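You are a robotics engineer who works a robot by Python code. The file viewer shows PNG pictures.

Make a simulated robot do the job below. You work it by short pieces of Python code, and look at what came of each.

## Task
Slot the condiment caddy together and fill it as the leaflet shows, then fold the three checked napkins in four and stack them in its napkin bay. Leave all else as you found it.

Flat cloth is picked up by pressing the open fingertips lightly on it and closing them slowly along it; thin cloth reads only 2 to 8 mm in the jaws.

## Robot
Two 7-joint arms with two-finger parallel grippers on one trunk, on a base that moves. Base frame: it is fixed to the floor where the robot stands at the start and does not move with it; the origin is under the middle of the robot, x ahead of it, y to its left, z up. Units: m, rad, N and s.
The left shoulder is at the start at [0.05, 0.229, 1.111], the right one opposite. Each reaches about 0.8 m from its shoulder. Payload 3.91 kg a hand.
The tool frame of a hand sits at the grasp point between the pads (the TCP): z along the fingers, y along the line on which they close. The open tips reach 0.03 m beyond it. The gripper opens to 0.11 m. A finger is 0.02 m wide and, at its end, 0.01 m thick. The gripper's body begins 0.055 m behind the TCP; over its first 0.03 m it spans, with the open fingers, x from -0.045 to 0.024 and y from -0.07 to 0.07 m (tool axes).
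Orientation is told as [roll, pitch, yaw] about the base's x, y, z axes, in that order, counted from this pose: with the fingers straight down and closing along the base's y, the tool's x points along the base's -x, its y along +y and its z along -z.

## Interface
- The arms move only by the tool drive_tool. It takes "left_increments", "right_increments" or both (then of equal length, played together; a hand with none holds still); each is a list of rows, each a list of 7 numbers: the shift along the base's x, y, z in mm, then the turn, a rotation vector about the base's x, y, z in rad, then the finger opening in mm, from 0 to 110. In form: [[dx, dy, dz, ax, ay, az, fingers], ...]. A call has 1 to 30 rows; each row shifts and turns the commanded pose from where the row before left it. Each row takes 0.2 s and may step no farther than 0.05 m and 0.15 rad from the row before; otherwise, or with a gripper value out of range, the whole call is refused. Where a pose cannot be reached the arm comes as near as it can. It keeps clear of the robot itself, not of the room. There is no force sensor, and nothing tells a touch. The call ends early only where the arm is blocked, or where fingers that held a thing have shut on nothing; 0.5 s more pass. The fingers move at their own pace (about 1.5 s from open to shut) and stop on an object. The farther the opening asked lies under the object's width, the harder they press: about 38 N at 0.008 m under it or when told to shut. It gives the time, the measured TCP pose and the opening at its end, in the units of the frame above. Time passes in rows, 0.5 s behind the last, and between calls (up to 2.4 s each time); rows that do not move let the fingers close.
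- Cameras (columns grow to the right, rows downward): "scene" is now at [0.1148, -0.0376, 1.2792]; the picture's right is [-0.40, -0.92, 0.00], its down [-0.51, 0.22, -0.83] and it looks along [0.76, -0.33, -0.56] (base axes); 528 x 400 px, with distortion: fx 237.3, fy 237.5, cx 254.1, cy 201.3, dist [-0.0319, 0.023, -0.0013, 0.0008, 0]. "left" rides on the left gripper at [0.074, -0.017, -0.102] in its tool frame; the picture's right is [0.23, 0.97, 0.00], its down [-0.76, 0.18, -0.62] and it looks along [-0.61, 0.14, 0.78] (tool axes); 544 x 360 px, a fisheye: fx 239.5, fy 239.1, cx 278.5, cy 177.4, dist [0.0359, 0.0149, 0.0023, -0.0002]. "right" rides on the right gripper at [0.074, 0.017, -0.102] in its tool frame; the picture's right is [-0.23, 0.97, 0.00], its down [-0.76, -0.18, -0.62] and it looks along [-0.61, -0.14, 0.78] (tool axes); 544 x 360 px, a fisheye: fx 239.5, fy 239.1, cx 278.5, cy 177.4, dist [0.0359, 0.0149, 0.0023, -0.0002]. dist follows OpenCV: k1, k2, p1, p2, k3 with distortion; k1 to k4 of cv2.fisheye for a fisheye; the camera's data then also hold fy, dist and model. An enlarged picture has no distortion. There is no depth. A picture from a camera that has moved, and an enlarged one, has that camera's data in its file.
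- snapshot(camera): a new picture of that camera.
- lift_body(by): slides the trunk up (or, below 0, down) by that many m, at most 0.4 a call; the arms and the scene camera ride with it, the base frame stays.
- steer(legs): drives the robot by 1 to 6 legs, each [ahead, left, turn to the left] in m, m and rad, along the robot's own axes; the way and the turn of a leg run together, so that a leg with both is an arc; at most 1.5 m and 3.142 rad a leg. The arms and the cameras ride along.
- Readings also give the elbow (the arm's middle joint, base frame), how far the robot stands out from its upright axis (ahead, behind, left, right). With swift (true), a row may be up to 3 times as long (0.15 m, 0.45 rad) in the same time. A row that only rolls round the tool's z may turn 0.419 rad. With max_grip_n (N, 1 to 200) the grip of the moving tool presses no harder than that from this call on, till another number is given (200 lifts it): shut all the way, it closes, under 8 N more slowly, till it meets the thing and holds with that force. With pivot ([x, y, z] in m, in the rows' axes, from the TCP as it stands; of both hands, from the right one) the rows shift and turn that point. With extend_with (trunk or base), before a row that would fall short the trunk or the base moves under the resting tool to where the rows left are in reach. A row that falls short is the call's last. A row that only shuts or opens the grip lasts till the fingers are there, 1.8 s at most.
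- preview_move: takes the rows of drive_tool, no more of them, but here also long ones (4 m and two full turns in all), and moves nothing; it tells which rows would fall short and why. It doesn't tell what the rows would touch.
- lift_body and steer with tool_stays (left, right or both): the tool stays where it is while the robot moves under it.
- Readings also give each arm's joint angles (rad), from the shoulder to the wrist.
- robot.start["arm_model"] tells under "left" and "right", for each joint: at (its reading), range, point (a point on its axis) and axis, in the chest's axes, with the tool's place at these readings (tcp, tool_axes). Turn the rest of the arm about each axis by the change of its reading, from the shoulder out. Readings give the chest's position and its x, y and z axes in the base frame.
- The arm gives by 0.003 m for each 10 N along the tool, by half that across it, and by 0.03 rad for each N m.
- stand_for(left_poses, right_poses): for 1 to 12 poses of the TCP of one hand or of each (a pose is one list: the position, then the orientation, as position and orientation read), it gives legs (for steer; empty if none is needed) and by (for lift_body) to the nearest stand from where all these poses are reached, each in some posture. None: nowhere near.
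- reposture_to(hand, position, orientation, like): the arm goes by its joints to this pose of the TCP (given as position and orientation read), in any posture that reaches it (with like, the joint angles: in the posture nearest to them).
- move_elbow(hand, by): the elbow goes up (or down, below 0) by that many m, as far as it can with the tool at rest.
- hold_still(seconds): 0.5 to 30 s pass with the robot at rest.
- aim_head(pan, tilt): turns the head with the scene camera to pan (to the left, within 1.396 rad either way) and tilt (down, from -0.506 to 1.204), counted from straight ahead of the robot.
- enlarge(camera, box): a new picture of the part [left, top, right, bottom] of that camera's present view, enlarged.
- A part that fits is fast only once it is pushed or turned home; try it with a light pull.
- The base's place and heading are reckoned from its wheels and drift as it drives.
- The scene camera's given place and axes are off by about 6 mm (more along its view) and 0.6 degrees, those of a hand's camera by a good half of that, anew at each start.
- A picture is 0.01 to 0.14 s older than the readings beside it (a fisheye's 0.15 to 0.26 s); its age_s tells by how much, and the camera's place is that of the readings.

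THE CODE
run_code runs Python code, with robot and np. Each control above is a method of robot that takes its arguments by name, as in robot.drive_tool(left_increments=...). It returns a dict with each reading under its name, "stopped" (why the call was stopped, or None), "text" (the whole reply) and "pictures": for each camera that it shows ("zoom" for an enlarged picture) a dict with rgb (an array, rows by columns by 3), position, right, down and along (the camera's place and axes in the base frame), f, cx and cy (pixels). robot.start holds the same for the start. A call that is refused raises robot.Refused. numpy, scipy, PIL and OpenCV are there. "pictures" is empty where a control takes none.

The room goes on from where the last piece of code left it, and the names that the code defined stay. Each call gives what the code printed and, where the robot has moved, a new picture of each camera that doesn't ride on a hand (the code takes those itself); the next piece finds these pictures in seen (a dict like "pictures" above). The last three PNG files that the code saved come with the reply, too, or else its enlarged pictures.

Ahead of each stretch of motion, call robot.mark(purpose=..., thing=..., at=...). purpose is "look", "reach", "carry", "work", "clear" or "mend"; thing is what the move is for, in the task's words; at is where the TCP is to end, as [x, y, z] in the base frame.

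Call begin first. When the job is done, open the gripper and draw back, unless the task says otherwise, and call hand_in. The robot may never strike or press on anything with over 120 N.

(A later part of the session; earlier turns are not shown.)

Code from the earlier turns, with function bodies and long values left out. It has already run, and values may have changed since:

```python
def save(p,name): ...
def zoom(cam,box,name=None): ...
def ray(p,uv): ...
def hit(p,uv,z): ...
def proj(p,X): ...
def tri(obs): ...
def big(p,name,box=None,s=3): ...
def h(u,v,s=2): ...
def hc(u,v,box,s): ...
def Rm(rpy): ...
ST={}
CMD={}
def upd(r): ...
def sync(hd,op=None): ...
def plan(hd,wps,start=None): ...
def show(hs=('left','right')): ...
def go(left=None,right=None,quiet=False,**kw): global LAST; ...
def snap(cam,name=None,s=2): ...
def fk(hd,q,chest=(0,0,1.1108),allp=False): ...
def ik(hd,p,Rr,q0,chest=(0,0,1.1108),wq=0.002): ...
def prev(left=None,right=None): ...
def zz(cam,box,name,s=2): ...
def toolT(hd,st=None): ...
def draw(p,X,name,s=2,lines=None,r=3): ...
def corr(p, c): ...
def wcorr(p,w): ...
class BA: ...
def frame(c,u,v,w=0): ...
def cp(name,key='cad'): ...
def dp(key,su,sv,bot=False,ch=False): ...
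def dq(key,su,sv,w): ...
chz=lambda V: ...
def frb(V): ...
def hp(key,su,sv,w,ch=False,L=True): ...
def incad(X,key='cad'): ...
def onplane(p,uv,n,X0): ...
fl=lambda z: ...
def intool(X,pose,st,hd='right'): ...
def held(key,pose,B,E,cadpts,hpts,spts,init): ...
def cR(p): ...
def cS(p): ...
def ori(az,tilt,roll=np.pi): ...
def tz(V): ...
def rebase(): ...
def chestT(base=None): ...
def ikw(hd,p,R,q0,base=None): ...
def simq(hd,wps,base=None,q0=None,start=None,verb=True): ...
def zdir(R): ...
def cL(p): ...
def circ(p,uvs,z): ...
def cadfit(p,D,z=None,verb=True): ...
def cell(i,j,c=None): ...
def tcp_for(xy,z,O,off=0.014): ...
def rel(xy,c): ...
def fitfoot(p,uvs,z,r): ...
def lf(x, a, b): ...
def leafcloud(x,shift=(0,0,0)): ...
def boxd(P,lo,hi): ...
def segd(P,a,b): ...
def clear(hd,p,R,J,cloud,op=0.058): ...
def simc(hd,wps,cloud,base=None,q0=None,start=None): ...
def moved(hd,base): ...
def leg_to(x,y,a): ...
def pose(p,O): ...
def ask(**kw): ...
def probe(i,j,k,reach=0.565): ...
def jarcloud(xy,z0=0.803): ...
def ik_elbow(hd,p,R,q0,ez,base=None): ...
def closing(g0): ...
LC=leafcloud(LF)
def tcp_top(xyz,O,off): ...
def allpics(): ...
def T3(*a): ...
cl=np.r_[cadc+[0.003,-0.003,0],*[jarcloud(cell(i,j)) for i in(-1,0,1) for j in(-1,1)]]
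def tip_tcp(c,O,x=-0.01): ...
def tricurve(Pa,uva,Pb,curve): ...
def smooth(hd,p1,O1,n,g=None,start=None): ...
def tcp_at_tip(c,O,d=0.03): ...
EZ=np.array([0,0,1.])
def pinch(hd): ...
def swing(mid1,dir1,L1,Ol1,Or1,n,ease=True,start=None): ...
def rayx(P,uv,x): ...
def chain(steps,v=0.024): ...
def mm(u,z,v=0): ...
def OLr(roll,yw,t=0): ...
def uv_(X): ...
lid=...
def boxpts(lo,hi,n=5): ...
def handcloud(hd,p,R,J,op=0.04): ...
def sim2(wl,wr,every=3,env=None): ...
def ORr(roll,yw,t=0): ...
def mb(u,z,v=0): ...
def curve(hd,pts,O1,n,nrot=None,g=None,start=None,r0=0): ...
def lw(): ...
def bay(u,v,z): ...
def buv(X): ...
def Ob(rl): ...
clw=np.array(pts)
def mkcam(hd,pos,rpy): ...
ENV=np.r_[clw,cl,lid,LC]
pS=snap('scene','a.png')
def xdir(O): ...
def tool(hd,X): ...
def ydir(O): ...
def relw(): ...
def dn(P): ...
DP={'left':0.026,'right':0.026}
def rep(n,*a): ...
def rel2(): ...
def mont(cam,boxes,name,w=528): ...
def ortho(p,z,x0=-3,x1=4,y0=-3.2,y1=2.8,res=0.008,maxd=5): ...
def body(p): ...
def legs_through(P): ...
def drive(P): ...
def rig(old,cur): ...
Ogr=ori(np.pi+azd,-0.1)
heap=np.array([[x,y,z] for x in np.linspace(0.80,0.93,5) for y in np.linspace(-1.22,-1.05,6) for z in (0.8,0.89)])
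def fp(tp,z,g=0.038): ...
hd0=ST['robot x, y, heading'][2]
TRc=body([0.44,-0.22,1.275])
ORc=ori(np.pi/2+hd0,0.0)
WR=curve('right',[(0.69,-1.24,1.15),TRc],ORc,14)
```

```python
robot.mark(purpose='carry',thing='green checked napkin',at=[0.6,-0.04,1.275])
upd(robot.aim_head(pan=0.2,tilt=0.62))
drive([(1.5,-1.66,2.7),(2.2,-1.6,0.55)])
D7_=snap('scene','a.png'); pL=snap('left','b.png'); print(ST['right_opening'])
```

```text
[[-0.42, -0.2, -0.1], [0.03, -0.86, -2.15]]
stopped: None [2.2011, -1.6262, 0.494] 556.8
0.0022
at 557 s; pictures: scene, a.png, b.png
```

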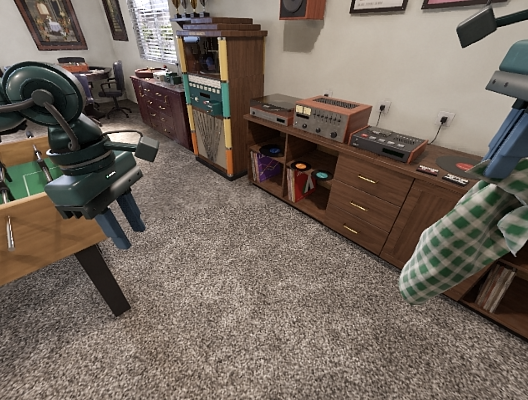

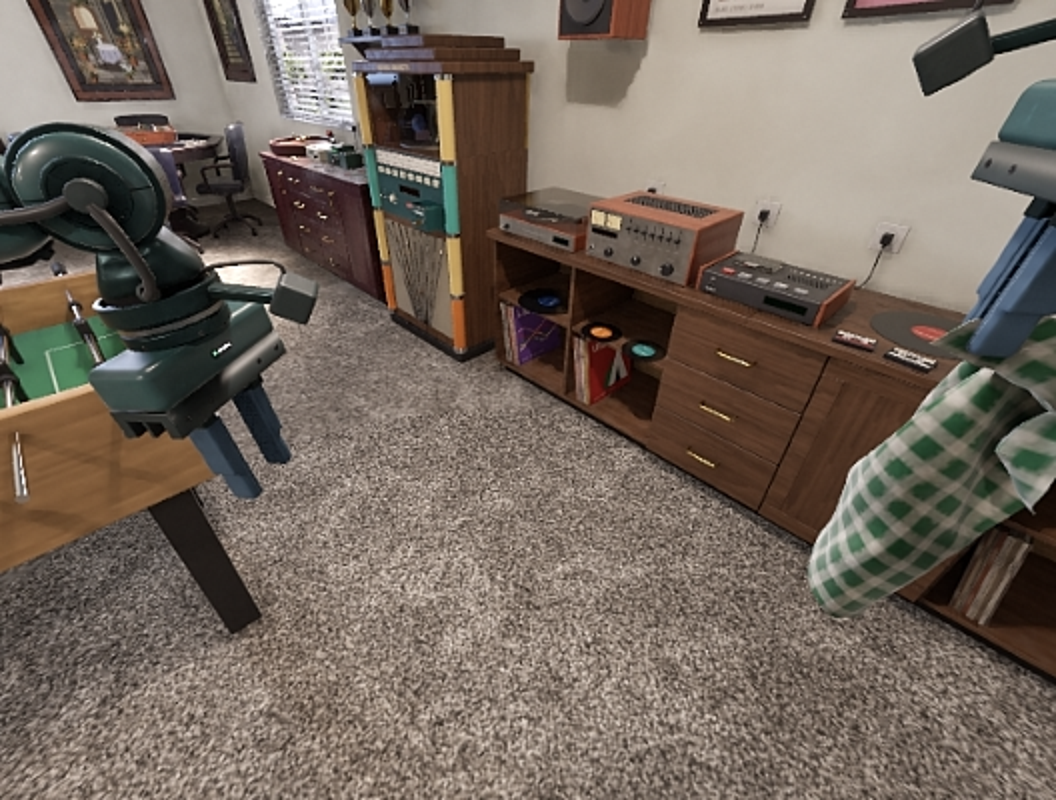

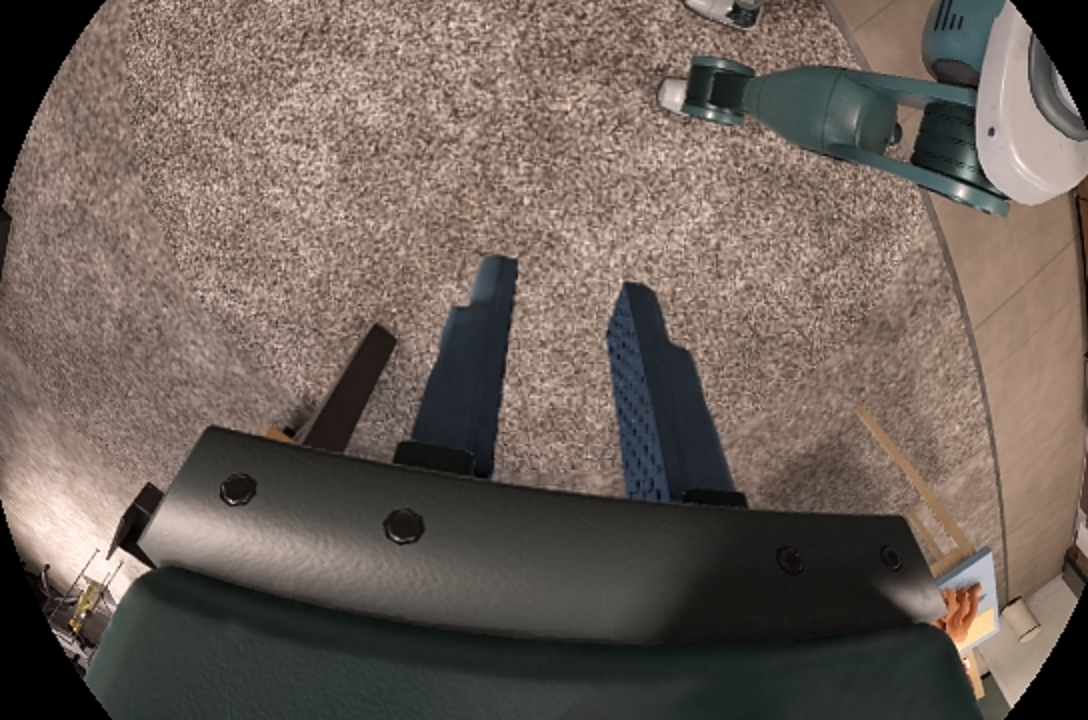

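```python
S_=cS(D7_)
fl=hit(S_,h(262,616),0); jb=hit(S_,h(462,362),0); jb2=hit(S_,h(390,318),0)
print('foos leg',fl.round(2),hit(S_,h(232,633),0).round(2),'juke',jb.round(2),jb2.round(2),'sideboard',[hit(S_,h(*q),0).round(2).tolist() for q in [(503,366),(760,515),(1050,680)]])
print('rod end',hit(S_,h(22,498),0.82).round(2),'corner',hit(S_,h(215,476),0.58).round(2))
# frame of the outward trip (stop 2): foosball far-right leg (2.41,-0.48), jukebox (3.86,0.10),(3.94,0.84)
old=np.array([[2.41,-0.52],[3.86,0.10],[3.94,0.84]]); cur=np.array([fl[:2],jb[:2],jb2[:2]])
th,R2_,t2=rig(old,cur); print(th,t2,(old@R2_.T+t2-cur).round(3))
P=[(*(R2_@np.array(p[:2])+t2),p[2]+th) for p in [(3.06,-0.55,1.5),(3.10,0.80,1.54),(2.45,1.48,3.05)]]; print(np.round(P,2))
```

```text
foos leg [ 2.41 -0.46  0.  ] [ 2.33 -0.45  0.  ] juke [3.9  0.14 0.  ] [3.99 0.9  0.  ] sideboard [[4.01, -0.07, 0.0], [3.83, -1.51, -0.0], [3.73, -2.29, 0.0]]
rod end [ 2.2  -0.63  0.82] corner [ 2.47 -0.49  0.58]
-0.015579615087800877 [0.0268 0.1038] [[ 0.016  0.01 ]
 [-0.007  0.008]
 [-0.009 -0.018]]
[[ 3.08 -0.49  1.48]
 [ 3.14  0.86  1.52]
 [ 2.5   1.55  3.03]]
at 557 s; pictures: none, as the robot has not moved
```

```python
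upd(robot.aim_head(pan=0.1,tilt=0.62))
drive([(3.08,-0.55,1.5),(3.13,0.80,1.53),(2.45,1.55,3.08),(1.2,1.68,3.08)])
D8_=snap('scene','a.png'); pL=snap('left','b.png'); print(ST['right_opening'])
```

```text
[[1.44, -0.16, 1.01], [1.35, 0.03, 0.03], [1.12, 0.0, 1.55], [1.26, -0.05, 0.0]]
stopped: None [1.356, 1.7702, 2.973] 585.2
0.0022
at 586 s; pictures: scene, a.png, b.png
```

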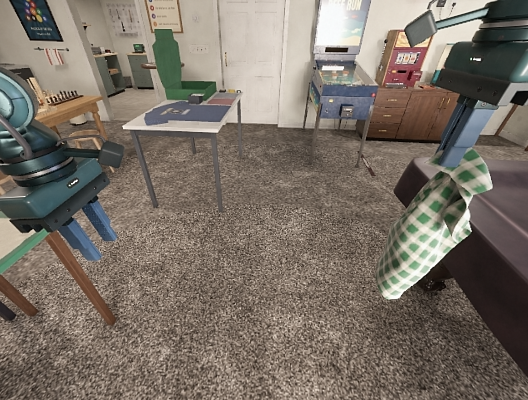

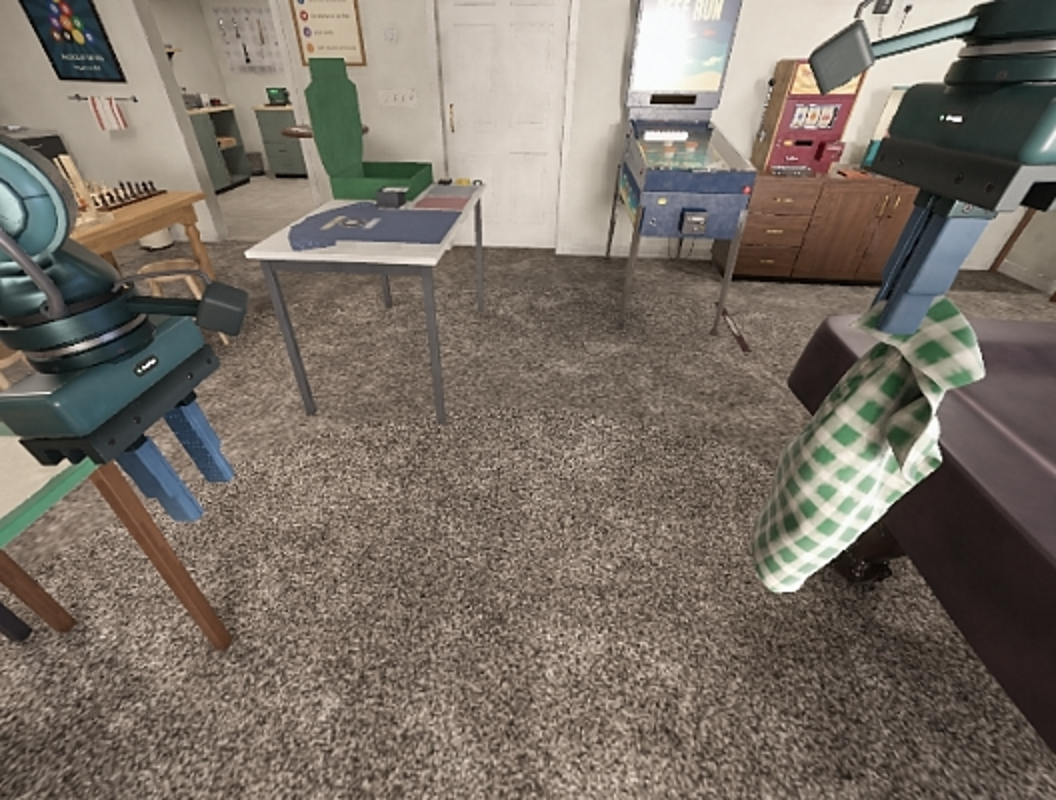

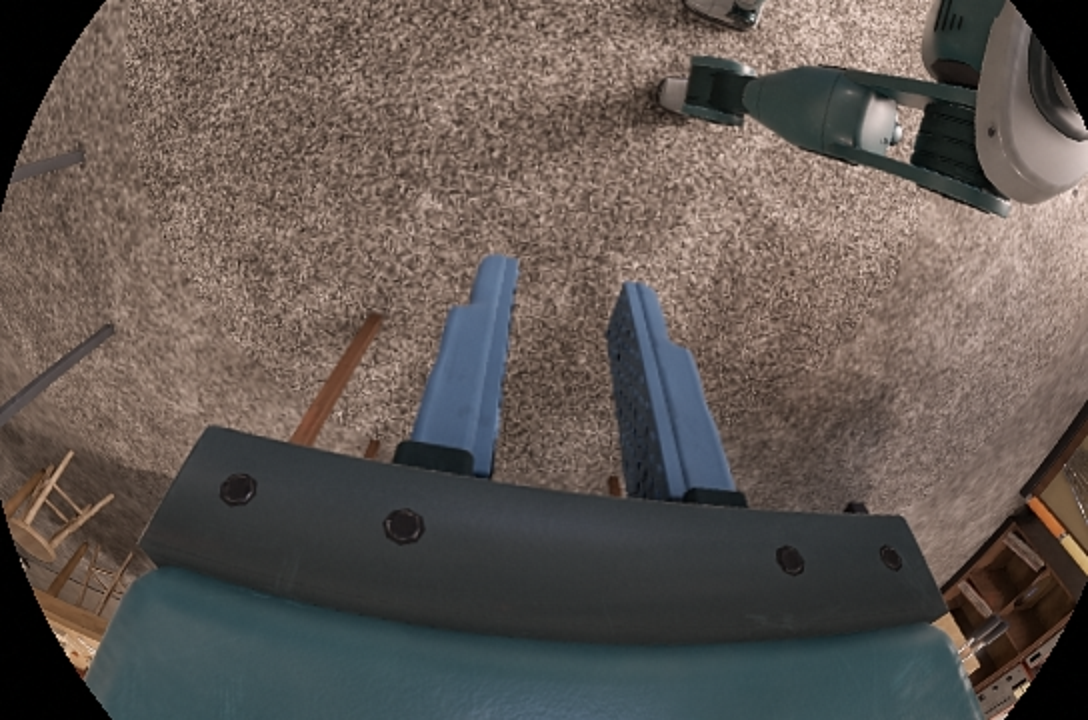

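```python
S_=cS(D8_)
cur=np.array([hit(S_,h(*q),0)[:2] for q in [(311,415),(442,423),(224,648),(66,630)]]); old=np.array([[-0.65,0.71],[-0.60,1.35],[0.47,0.86],[0.44,0.37]])
th,R2_,t2=rig(old[:3],cur[:3]); print(cur.round(2),th,t2,(old@R2_.T+t2-cur).round(3))
P=[(*(R2_@np.array(p[:2])+t2),p[2]+th) for p in [(0.55,1.68,3.14),(-0.09,1.05,4.71),(-0.09,0.62,4.71)]]; print(np.round(P,2))
drive(P)
D9_=snap('scene','a.png'); pL=snap('left','b.png'); print(ST['right_opening'])
```

```text
[[-0.64  0.96]
 [-0.54  1.6 ]
 [ 0.48  1.01]
 [ 0.39  0.51]] -0.09443660532011275 [-0.0668  0.1955] [[-0.002  0.   ]
 [ 0.003 -0.002]
 [-0.001  0.002]
 [ 0.013  0.011]]
[[ 0.64  1.82  3.05]
 [-0.06  1.25  4.62]
 [-0.1   0.82  4.62]]
[[0.72, 0.05, 0.07], [1.0, -0.01, 1.57], [0.43, 0.0, 0.0]]
stopped: None [-0.0623, 0.8518, -1.671] 596.6
0.0022
at 597 s; pictures: scene, a.png, b.png
```

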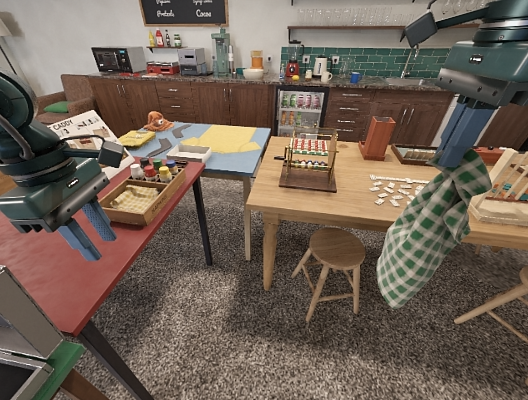

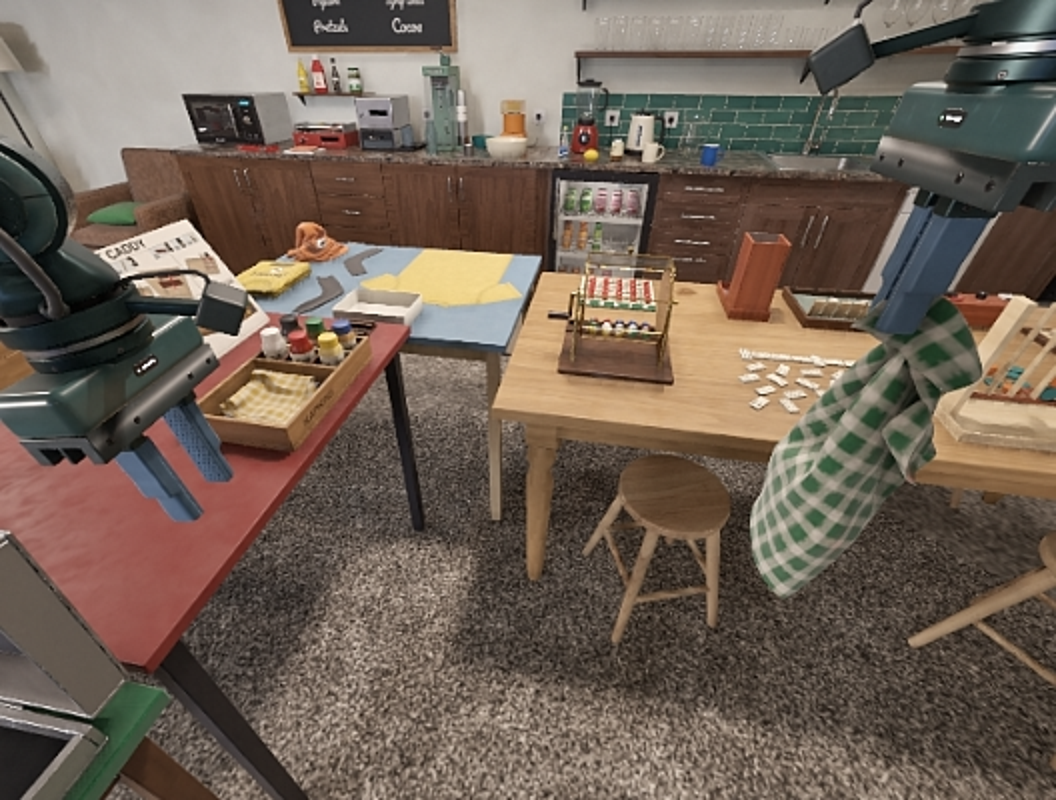

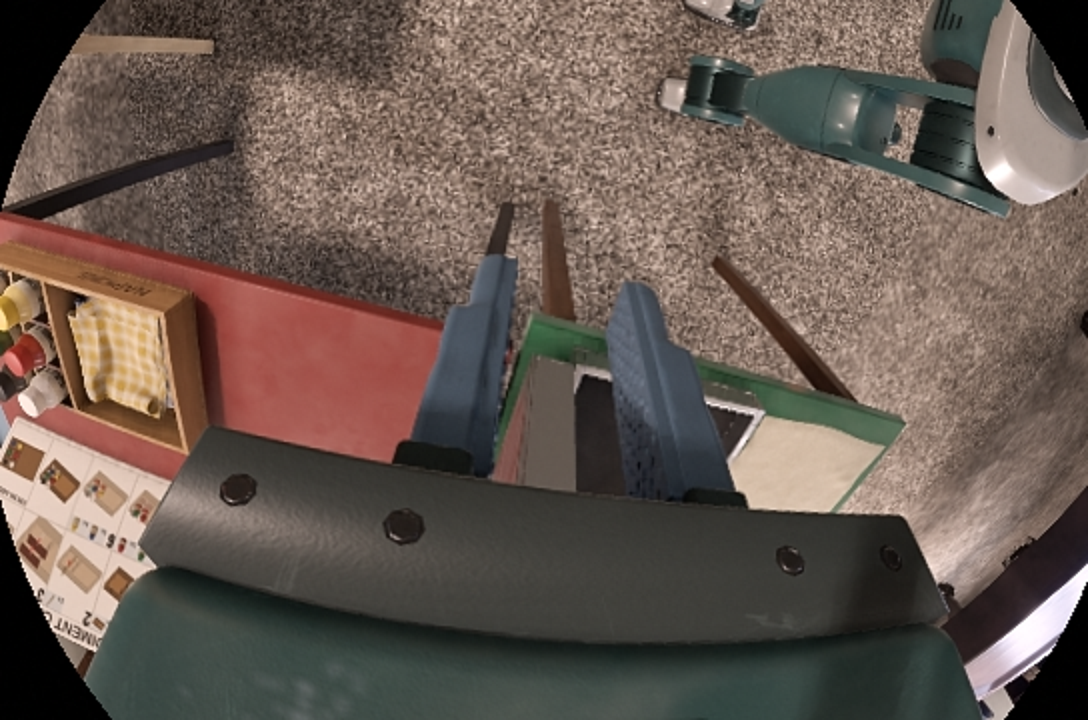

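```python
S_=cS(D9_); S0_=cS(pS); print(np.round(pS['position'],3))
old=np.array([hit(S0_,h(202,648),0.80)[:2],hit(S0_,h(885,668),0.852)[:2],bay(0.007-0.11,0.108,0)[:2],[0.005,-0.42]])
cur=np.array([hit(S_,h(150,667),0.80)[:2],hit(S_,h(371,335),0.852)[:2],hit(S_,h(290,428),0.852)[:2],hit(S_,h(534,579),0)[:2]])
th,R2_,t2=rig(old[:3],cur[:3]); print(old.round(3),cur.round(3),th,t2,(old@R2_.T+t2-cur).round(3))
print('stool',[(R2_.T@(hit(S_,h(*q),0)[:2]-t2)).round(2).tolist() for q in [(617,643),(585,553),(712,626)]])
def toN(p): return (*(R2_@np.array(p[:2])+t2),p[2]+th)
P=[toN((-0.06,0.25,-1.45)),toN((0.085,0.0,-0.081))]; print(np.round(P,3)); print(legs_through(P))
```

```text
[ 0.235 -0.042  1.381]
[[ 0.408  0.302]
 [ 0.389 -0.419]
 [ 0.415 -0.072]
 [ 0.005 -0.42 ]] [[ 0.358  0.459]
 [ 0.256 -0.28 ]
 [ 0.32   0.071]
 [-0.156 -0.191]] -0.11141218542621678 [-0.0829  0.1911] [[-0.002 -0.013]
 [ 0.001  0.011]
 [ 0.001  0.002]
 [ 0.031 -0.036]]
stool [[-0.29, -0.2], [-0.2, -0.51], [-0.58, -0.28]]
[[-0.115  0.446 -1.561]
 [ 0.002  0.182 -0.192]]
[[0.4077037739815805, -0.0340139690990002, 0.1095878145737832], [0.3007133024133727, -0.08637782564624837, 1.369]]
at 597 s; pictures: none, as the robot has not moved
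```

```python
hd0=ST['robot x, y, heading'][2]
WR=smooth('right',body([0.47,-0.01,1.29]),ori(np.pi/2+hd0,0.05),10)
sim2([dict(n=1)],WR,5,np.array([[9,9,9.]]))
go(right=WR)
upd(robot.aim_head(pan=0.1,tilt=0.78))
drive(P)
D10=snap('scene','a.png'); pL=snap('left','b.png'); pR=snap('right','c.png')
```

```text
5 L [0.172 0.469 1.138] [ 2.3  1.2 -2.1  2.1 -1.2  1.5 -0.7] R [-0.22   0.413  1.282] [ 2.2  0.5 -1.7  1.4 -1.   1.8 -0.6] err 0.0 hh 0.210 cam Lenv 9.000  Renv 9.000 
10 L [0.172 0.469 1.138] [ 2.3  1.2 -2.1  2.1 -1.2  1.5 -0.7] R [-0.117  0.387  1.29 ] [ 2.2  0.2 -1.7  1.2 -1.   1.8 -0.5] err 0.0 hh 0.141 cam Lenv 9.000  Renv 9.000 
right [-0.1178  0.3881  1.2907] [-0.002  0.052  3.042] open 0.0022 q [2.176, 0.161, -1.681, 1.154, -0.986, 1.758, -0.541] elb [-0.3481, 0.5769, 1.4009]
t 601.7 base [-0.0623, 0.8513, -1.671] chest [-0.06, 0.855, 1.2271]
[[0.41, -0.03, 0.11], [0.3, -0.09, 1.37]]
stopped: None [0.0032, 0.2044, -0.22] 608.9
at 610 s; pictures: scene, a.png, b.png, c.png
```

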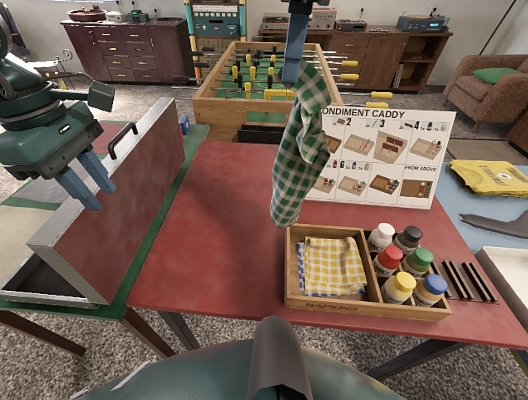

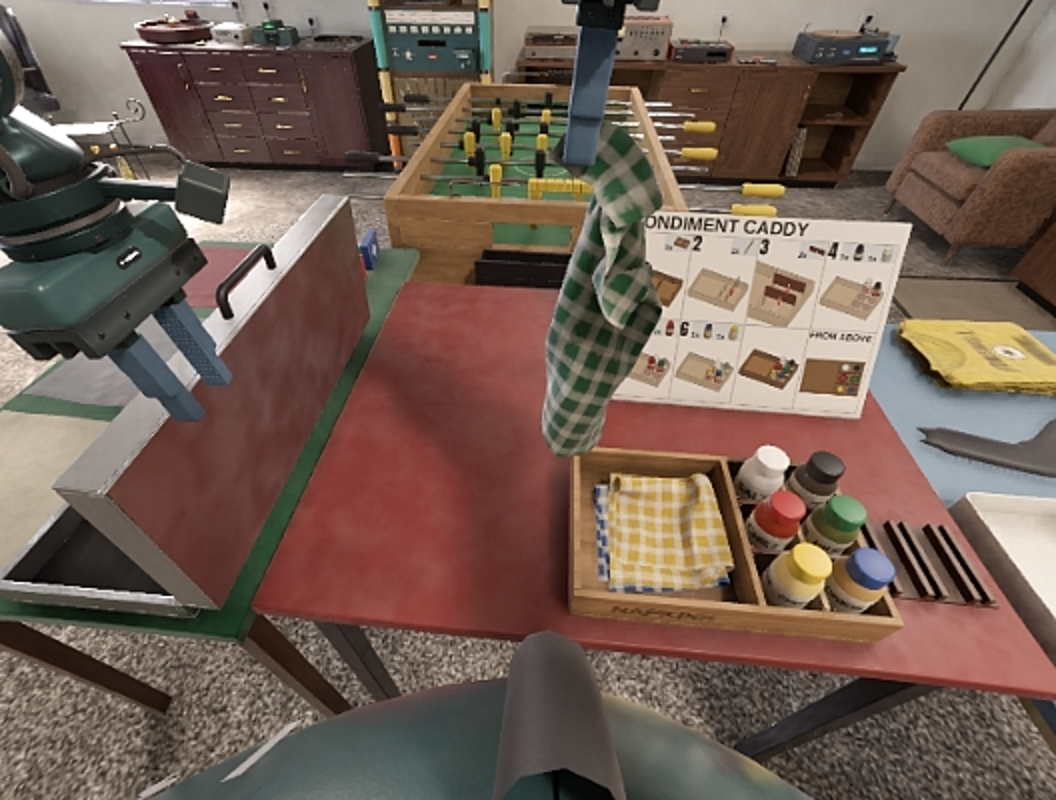

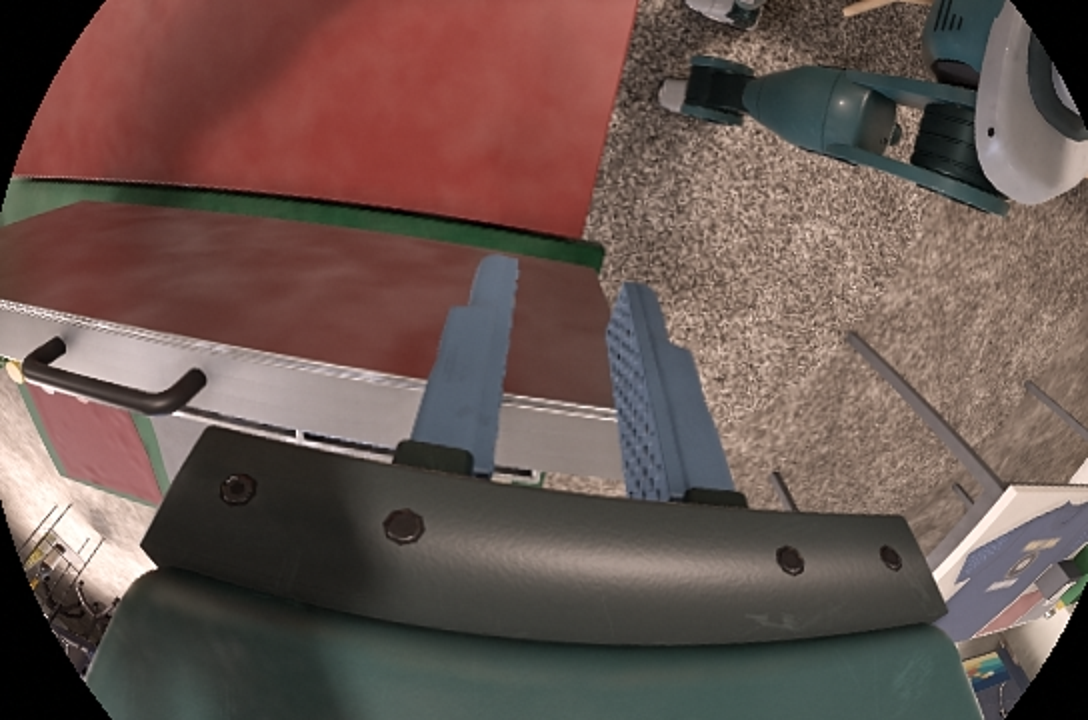

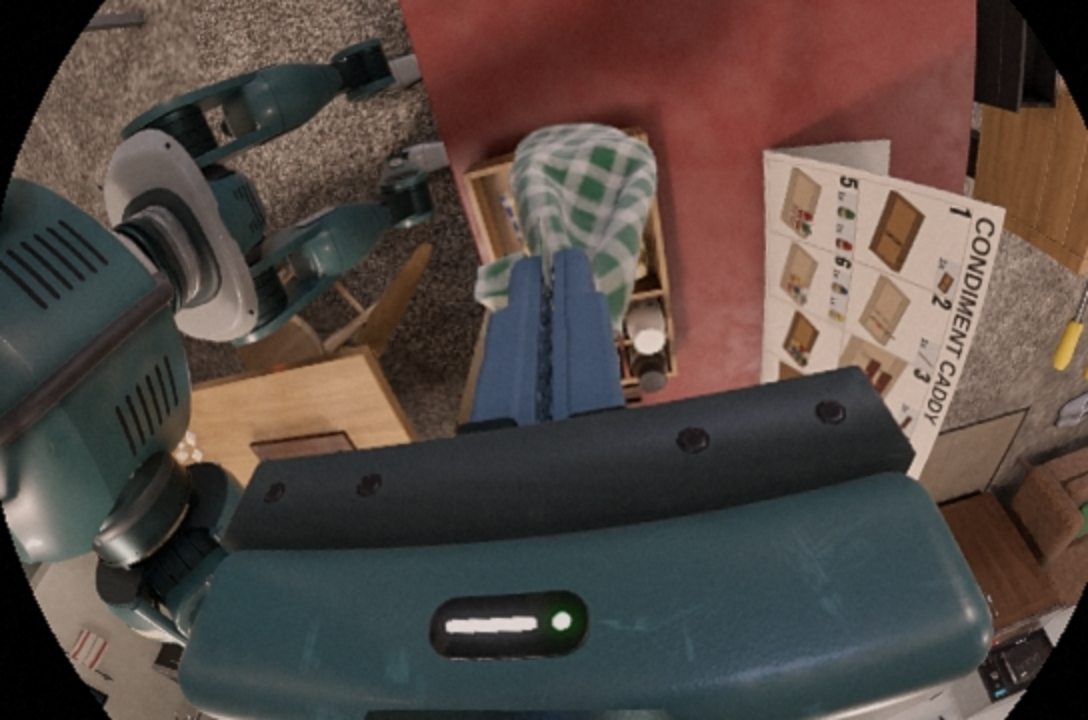

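```python
print(lid.shape,cl.shape,clw.shape,LC.shape,ENV.shape)
show()
E0=snap('scene','E0.png')
```

```text
(1256, 3) (1490, 3) (845, 3) (1906, 3) (5497, 3)
left [0.4083 0.388  1.1392] [0.002 0.145 1.353] open 0.0296 q [2.332, 1.201, -2.087, 2.122, -1.152, 1.503, -0.714] elb [0.256, 0.669, 1.3079]
right [0.4558 0.0904 1.291 ] [-0.002  0.052 -1.786] open 0.0022 q [2.176, 0.161, -1.681, 1.152, -0.986, 1.758, -0.543] elb [0.2421, -0.117, 1.401]
t 608.9 base [0.0032, 0.2044, -0.22] chest [-0.0008, 0.2017, 1.2272]
at 610 s; pictures: E0.png
```

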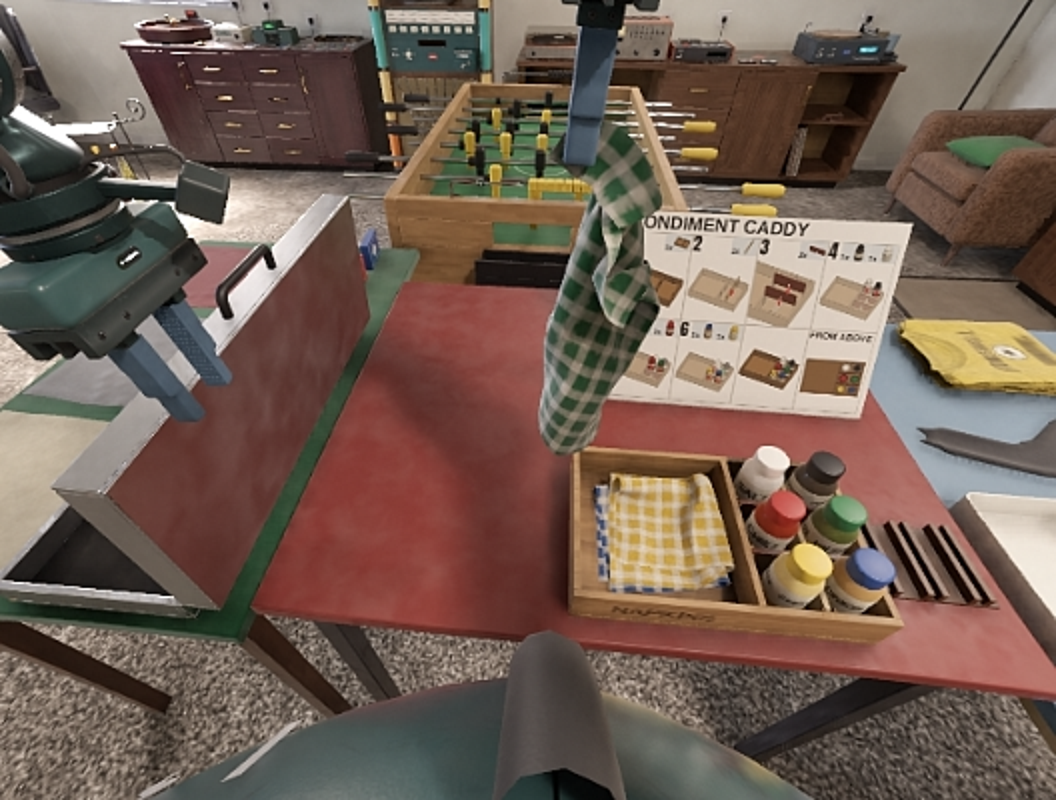

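```python
big(pS,'pS.png',None,2)
E1=zz('scene',[250,40,370,240],'E1.png')
E2=zz('scene',[270,200,460,340],'E2.png')
print(E1['rgb'].shape,E2['rgb'].shape)
```

```text
(399, 528, 3) (399, 528, 3)
at 610 s; pictures: pS.png, E1.png, E2.png
```

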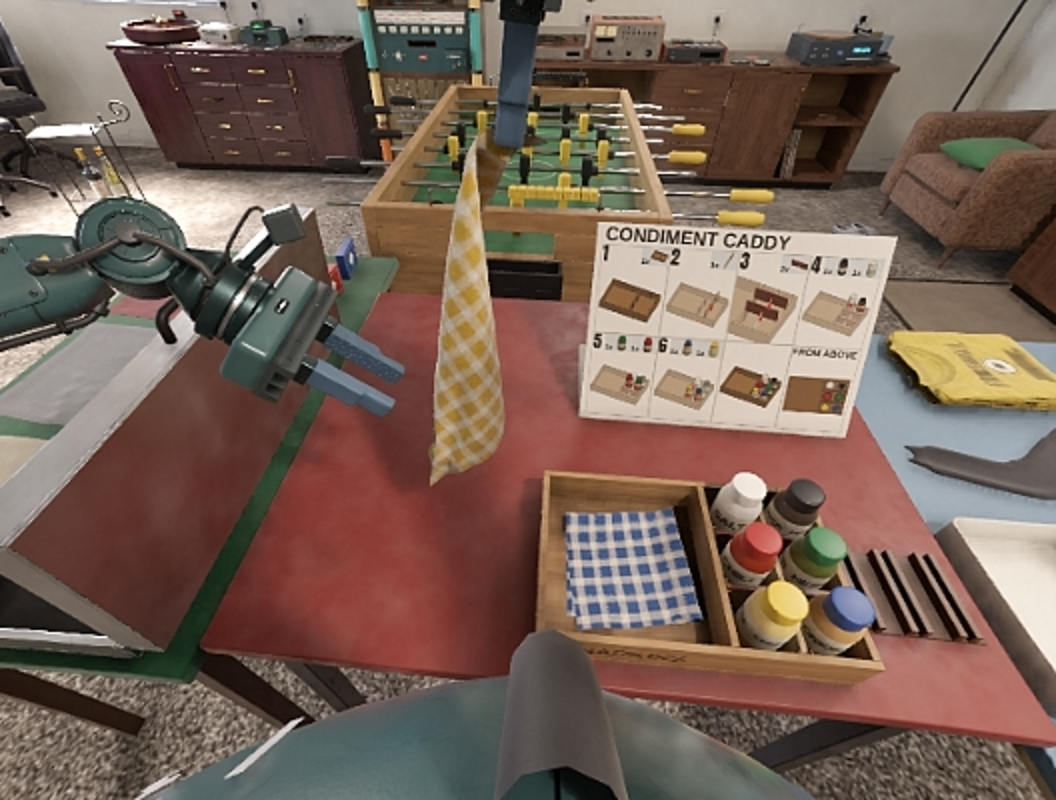

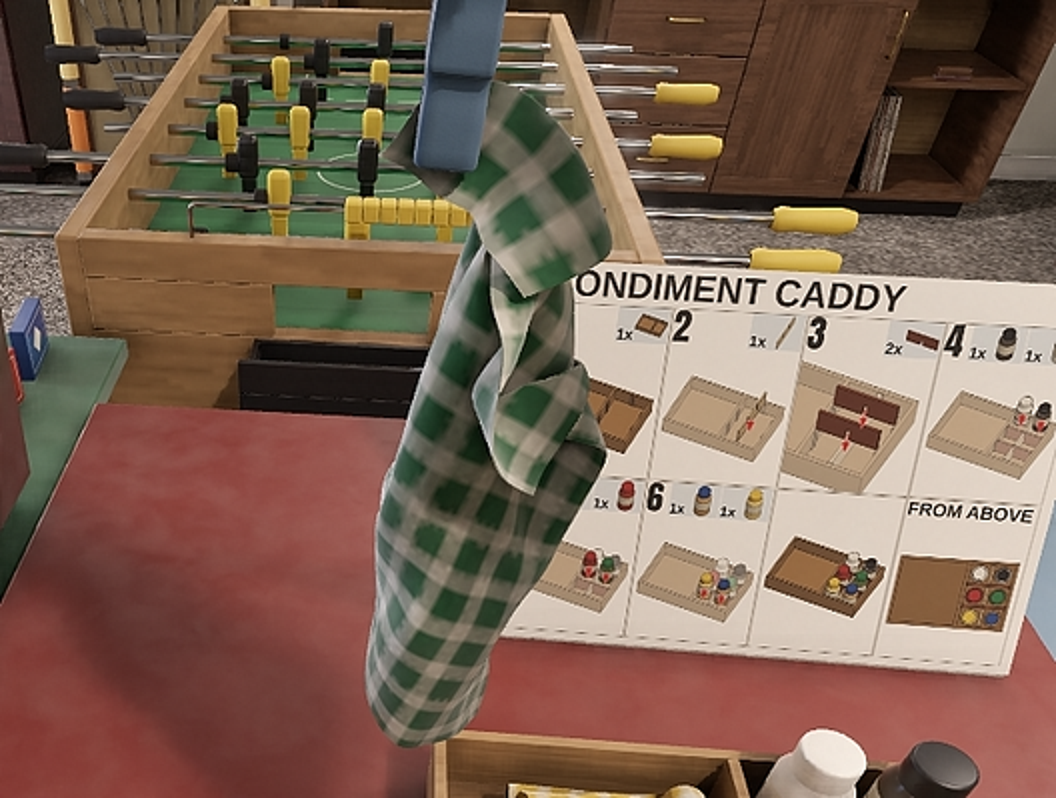

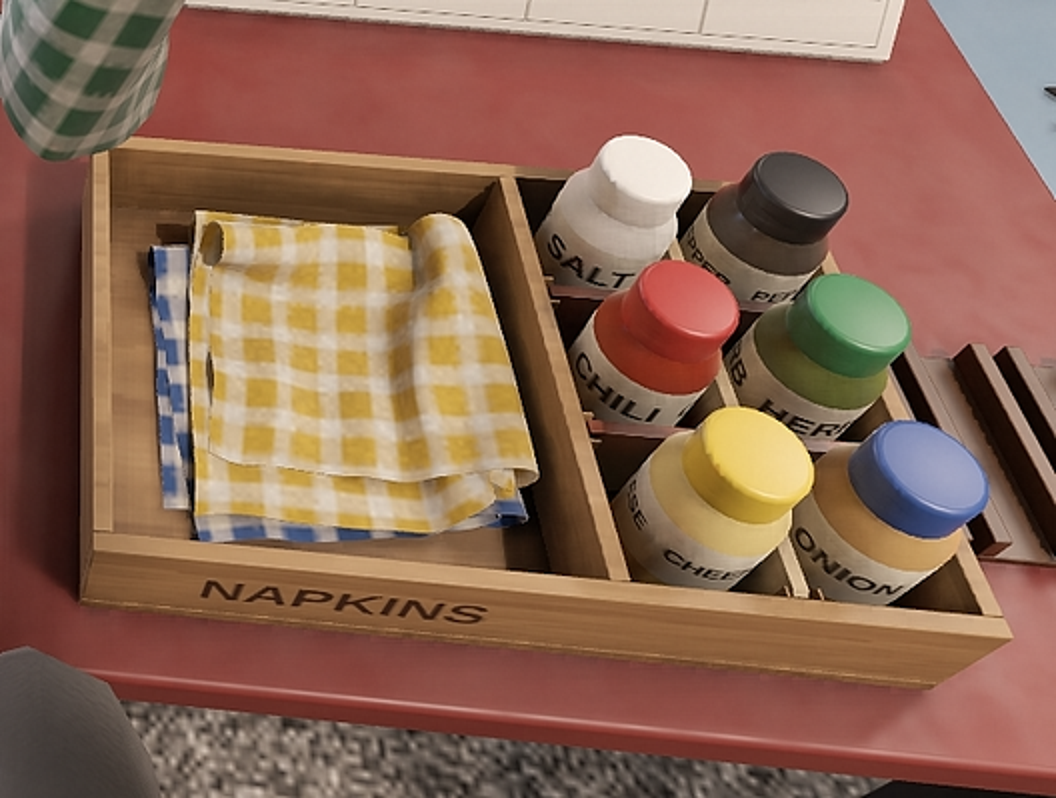

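```python
EL=snap('left','EL.png'); ER=snap('right','ER.png')
E3=zz('scene',[265,45,345,175],'E3.png')
```

```text
at 610 s; pictures: EL.png, ER.png, E3.png
```

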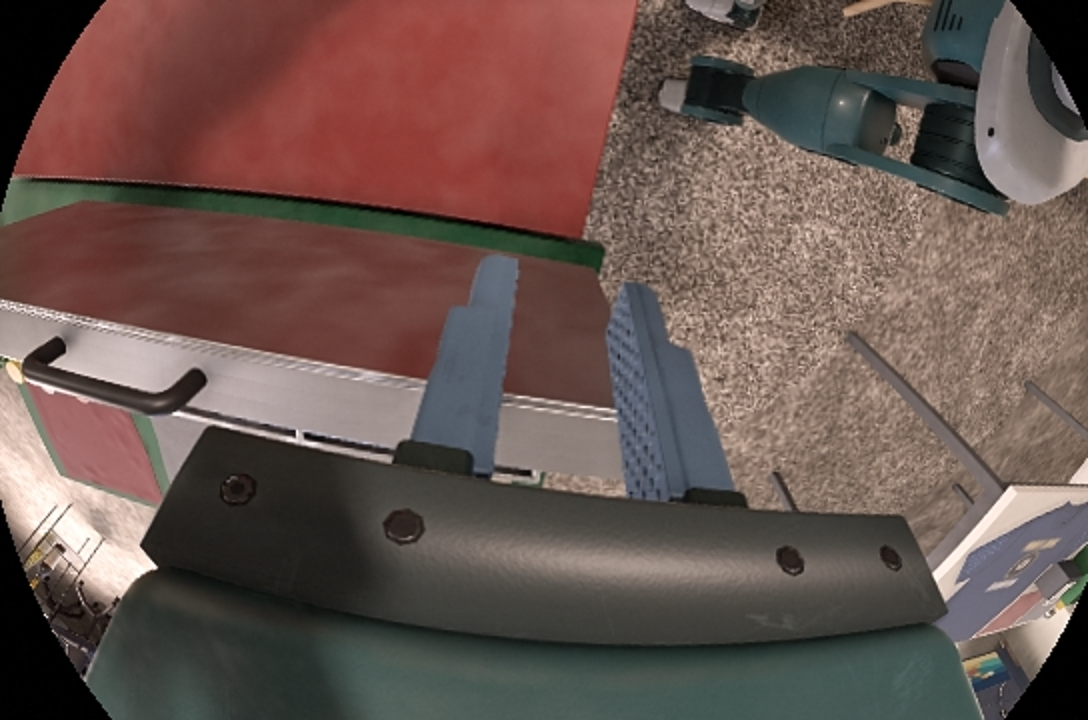

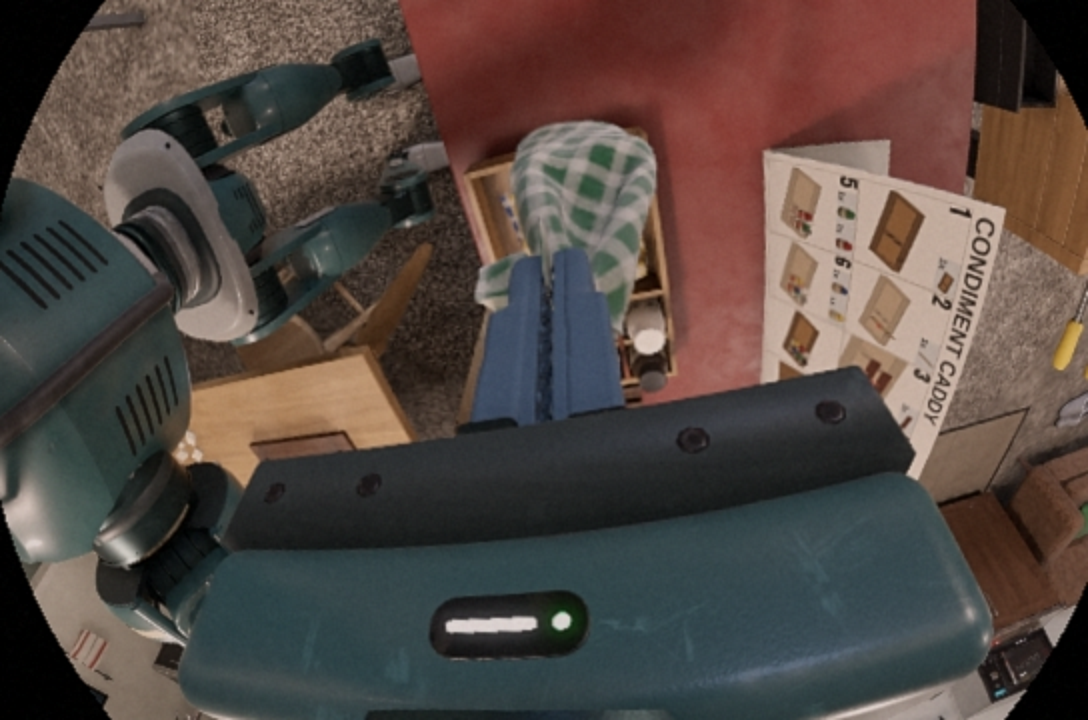

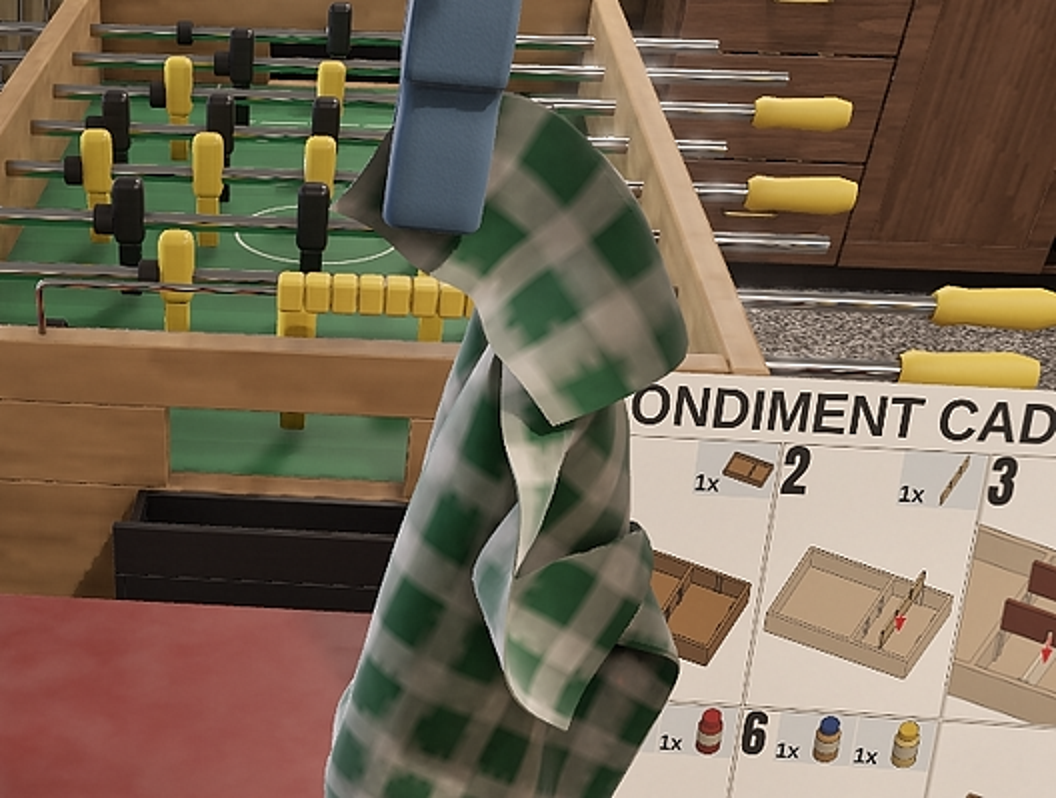

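```python
E4=zz('right',[220,40,360,180],'E4.png')
p=cS(E0); print(p['position'], pinch('right'))
def near_vert(p,uv,xy):
    d=ray(p,uv)[0]; o=np.array(p['position']); t=((np.array(xy)-o[:2])@d[:2])/(d[:2]@d[:2]); return (o+t*d).round(4)
print('bottom',near_vert(p,h(570,453),pinch('right')[:2]))
for uv in [(337,205),(556,425),(568,728),(640,530),(517,575)]:
    print(uv,near_vert(cS(E3),h(*uv),pinch('right')[:2]))
E5=zz('scene',[290,50,340,130],'E5.png')
E6=zz('scene',[265,120,345,235],'E6.png')
```

```text
[0.1164 0.1798 1.368 ] [0.456  0.0917 1.265 ]
bottom [0.4484 0.0688 0.9435]
(337, 205) [0.4599 0.1113 1.2576]
(556, 425) [0.4433 0.0576 1.2113]
(568, 728) [0.4345 0.042  1.1266]
(640, 530) [0.4305 0.036  1.189 ]
(517, 575) [0.4447 0.0606 1.17  ]
at 610 s; pictures: E4.png, E5.png, E6.png
```

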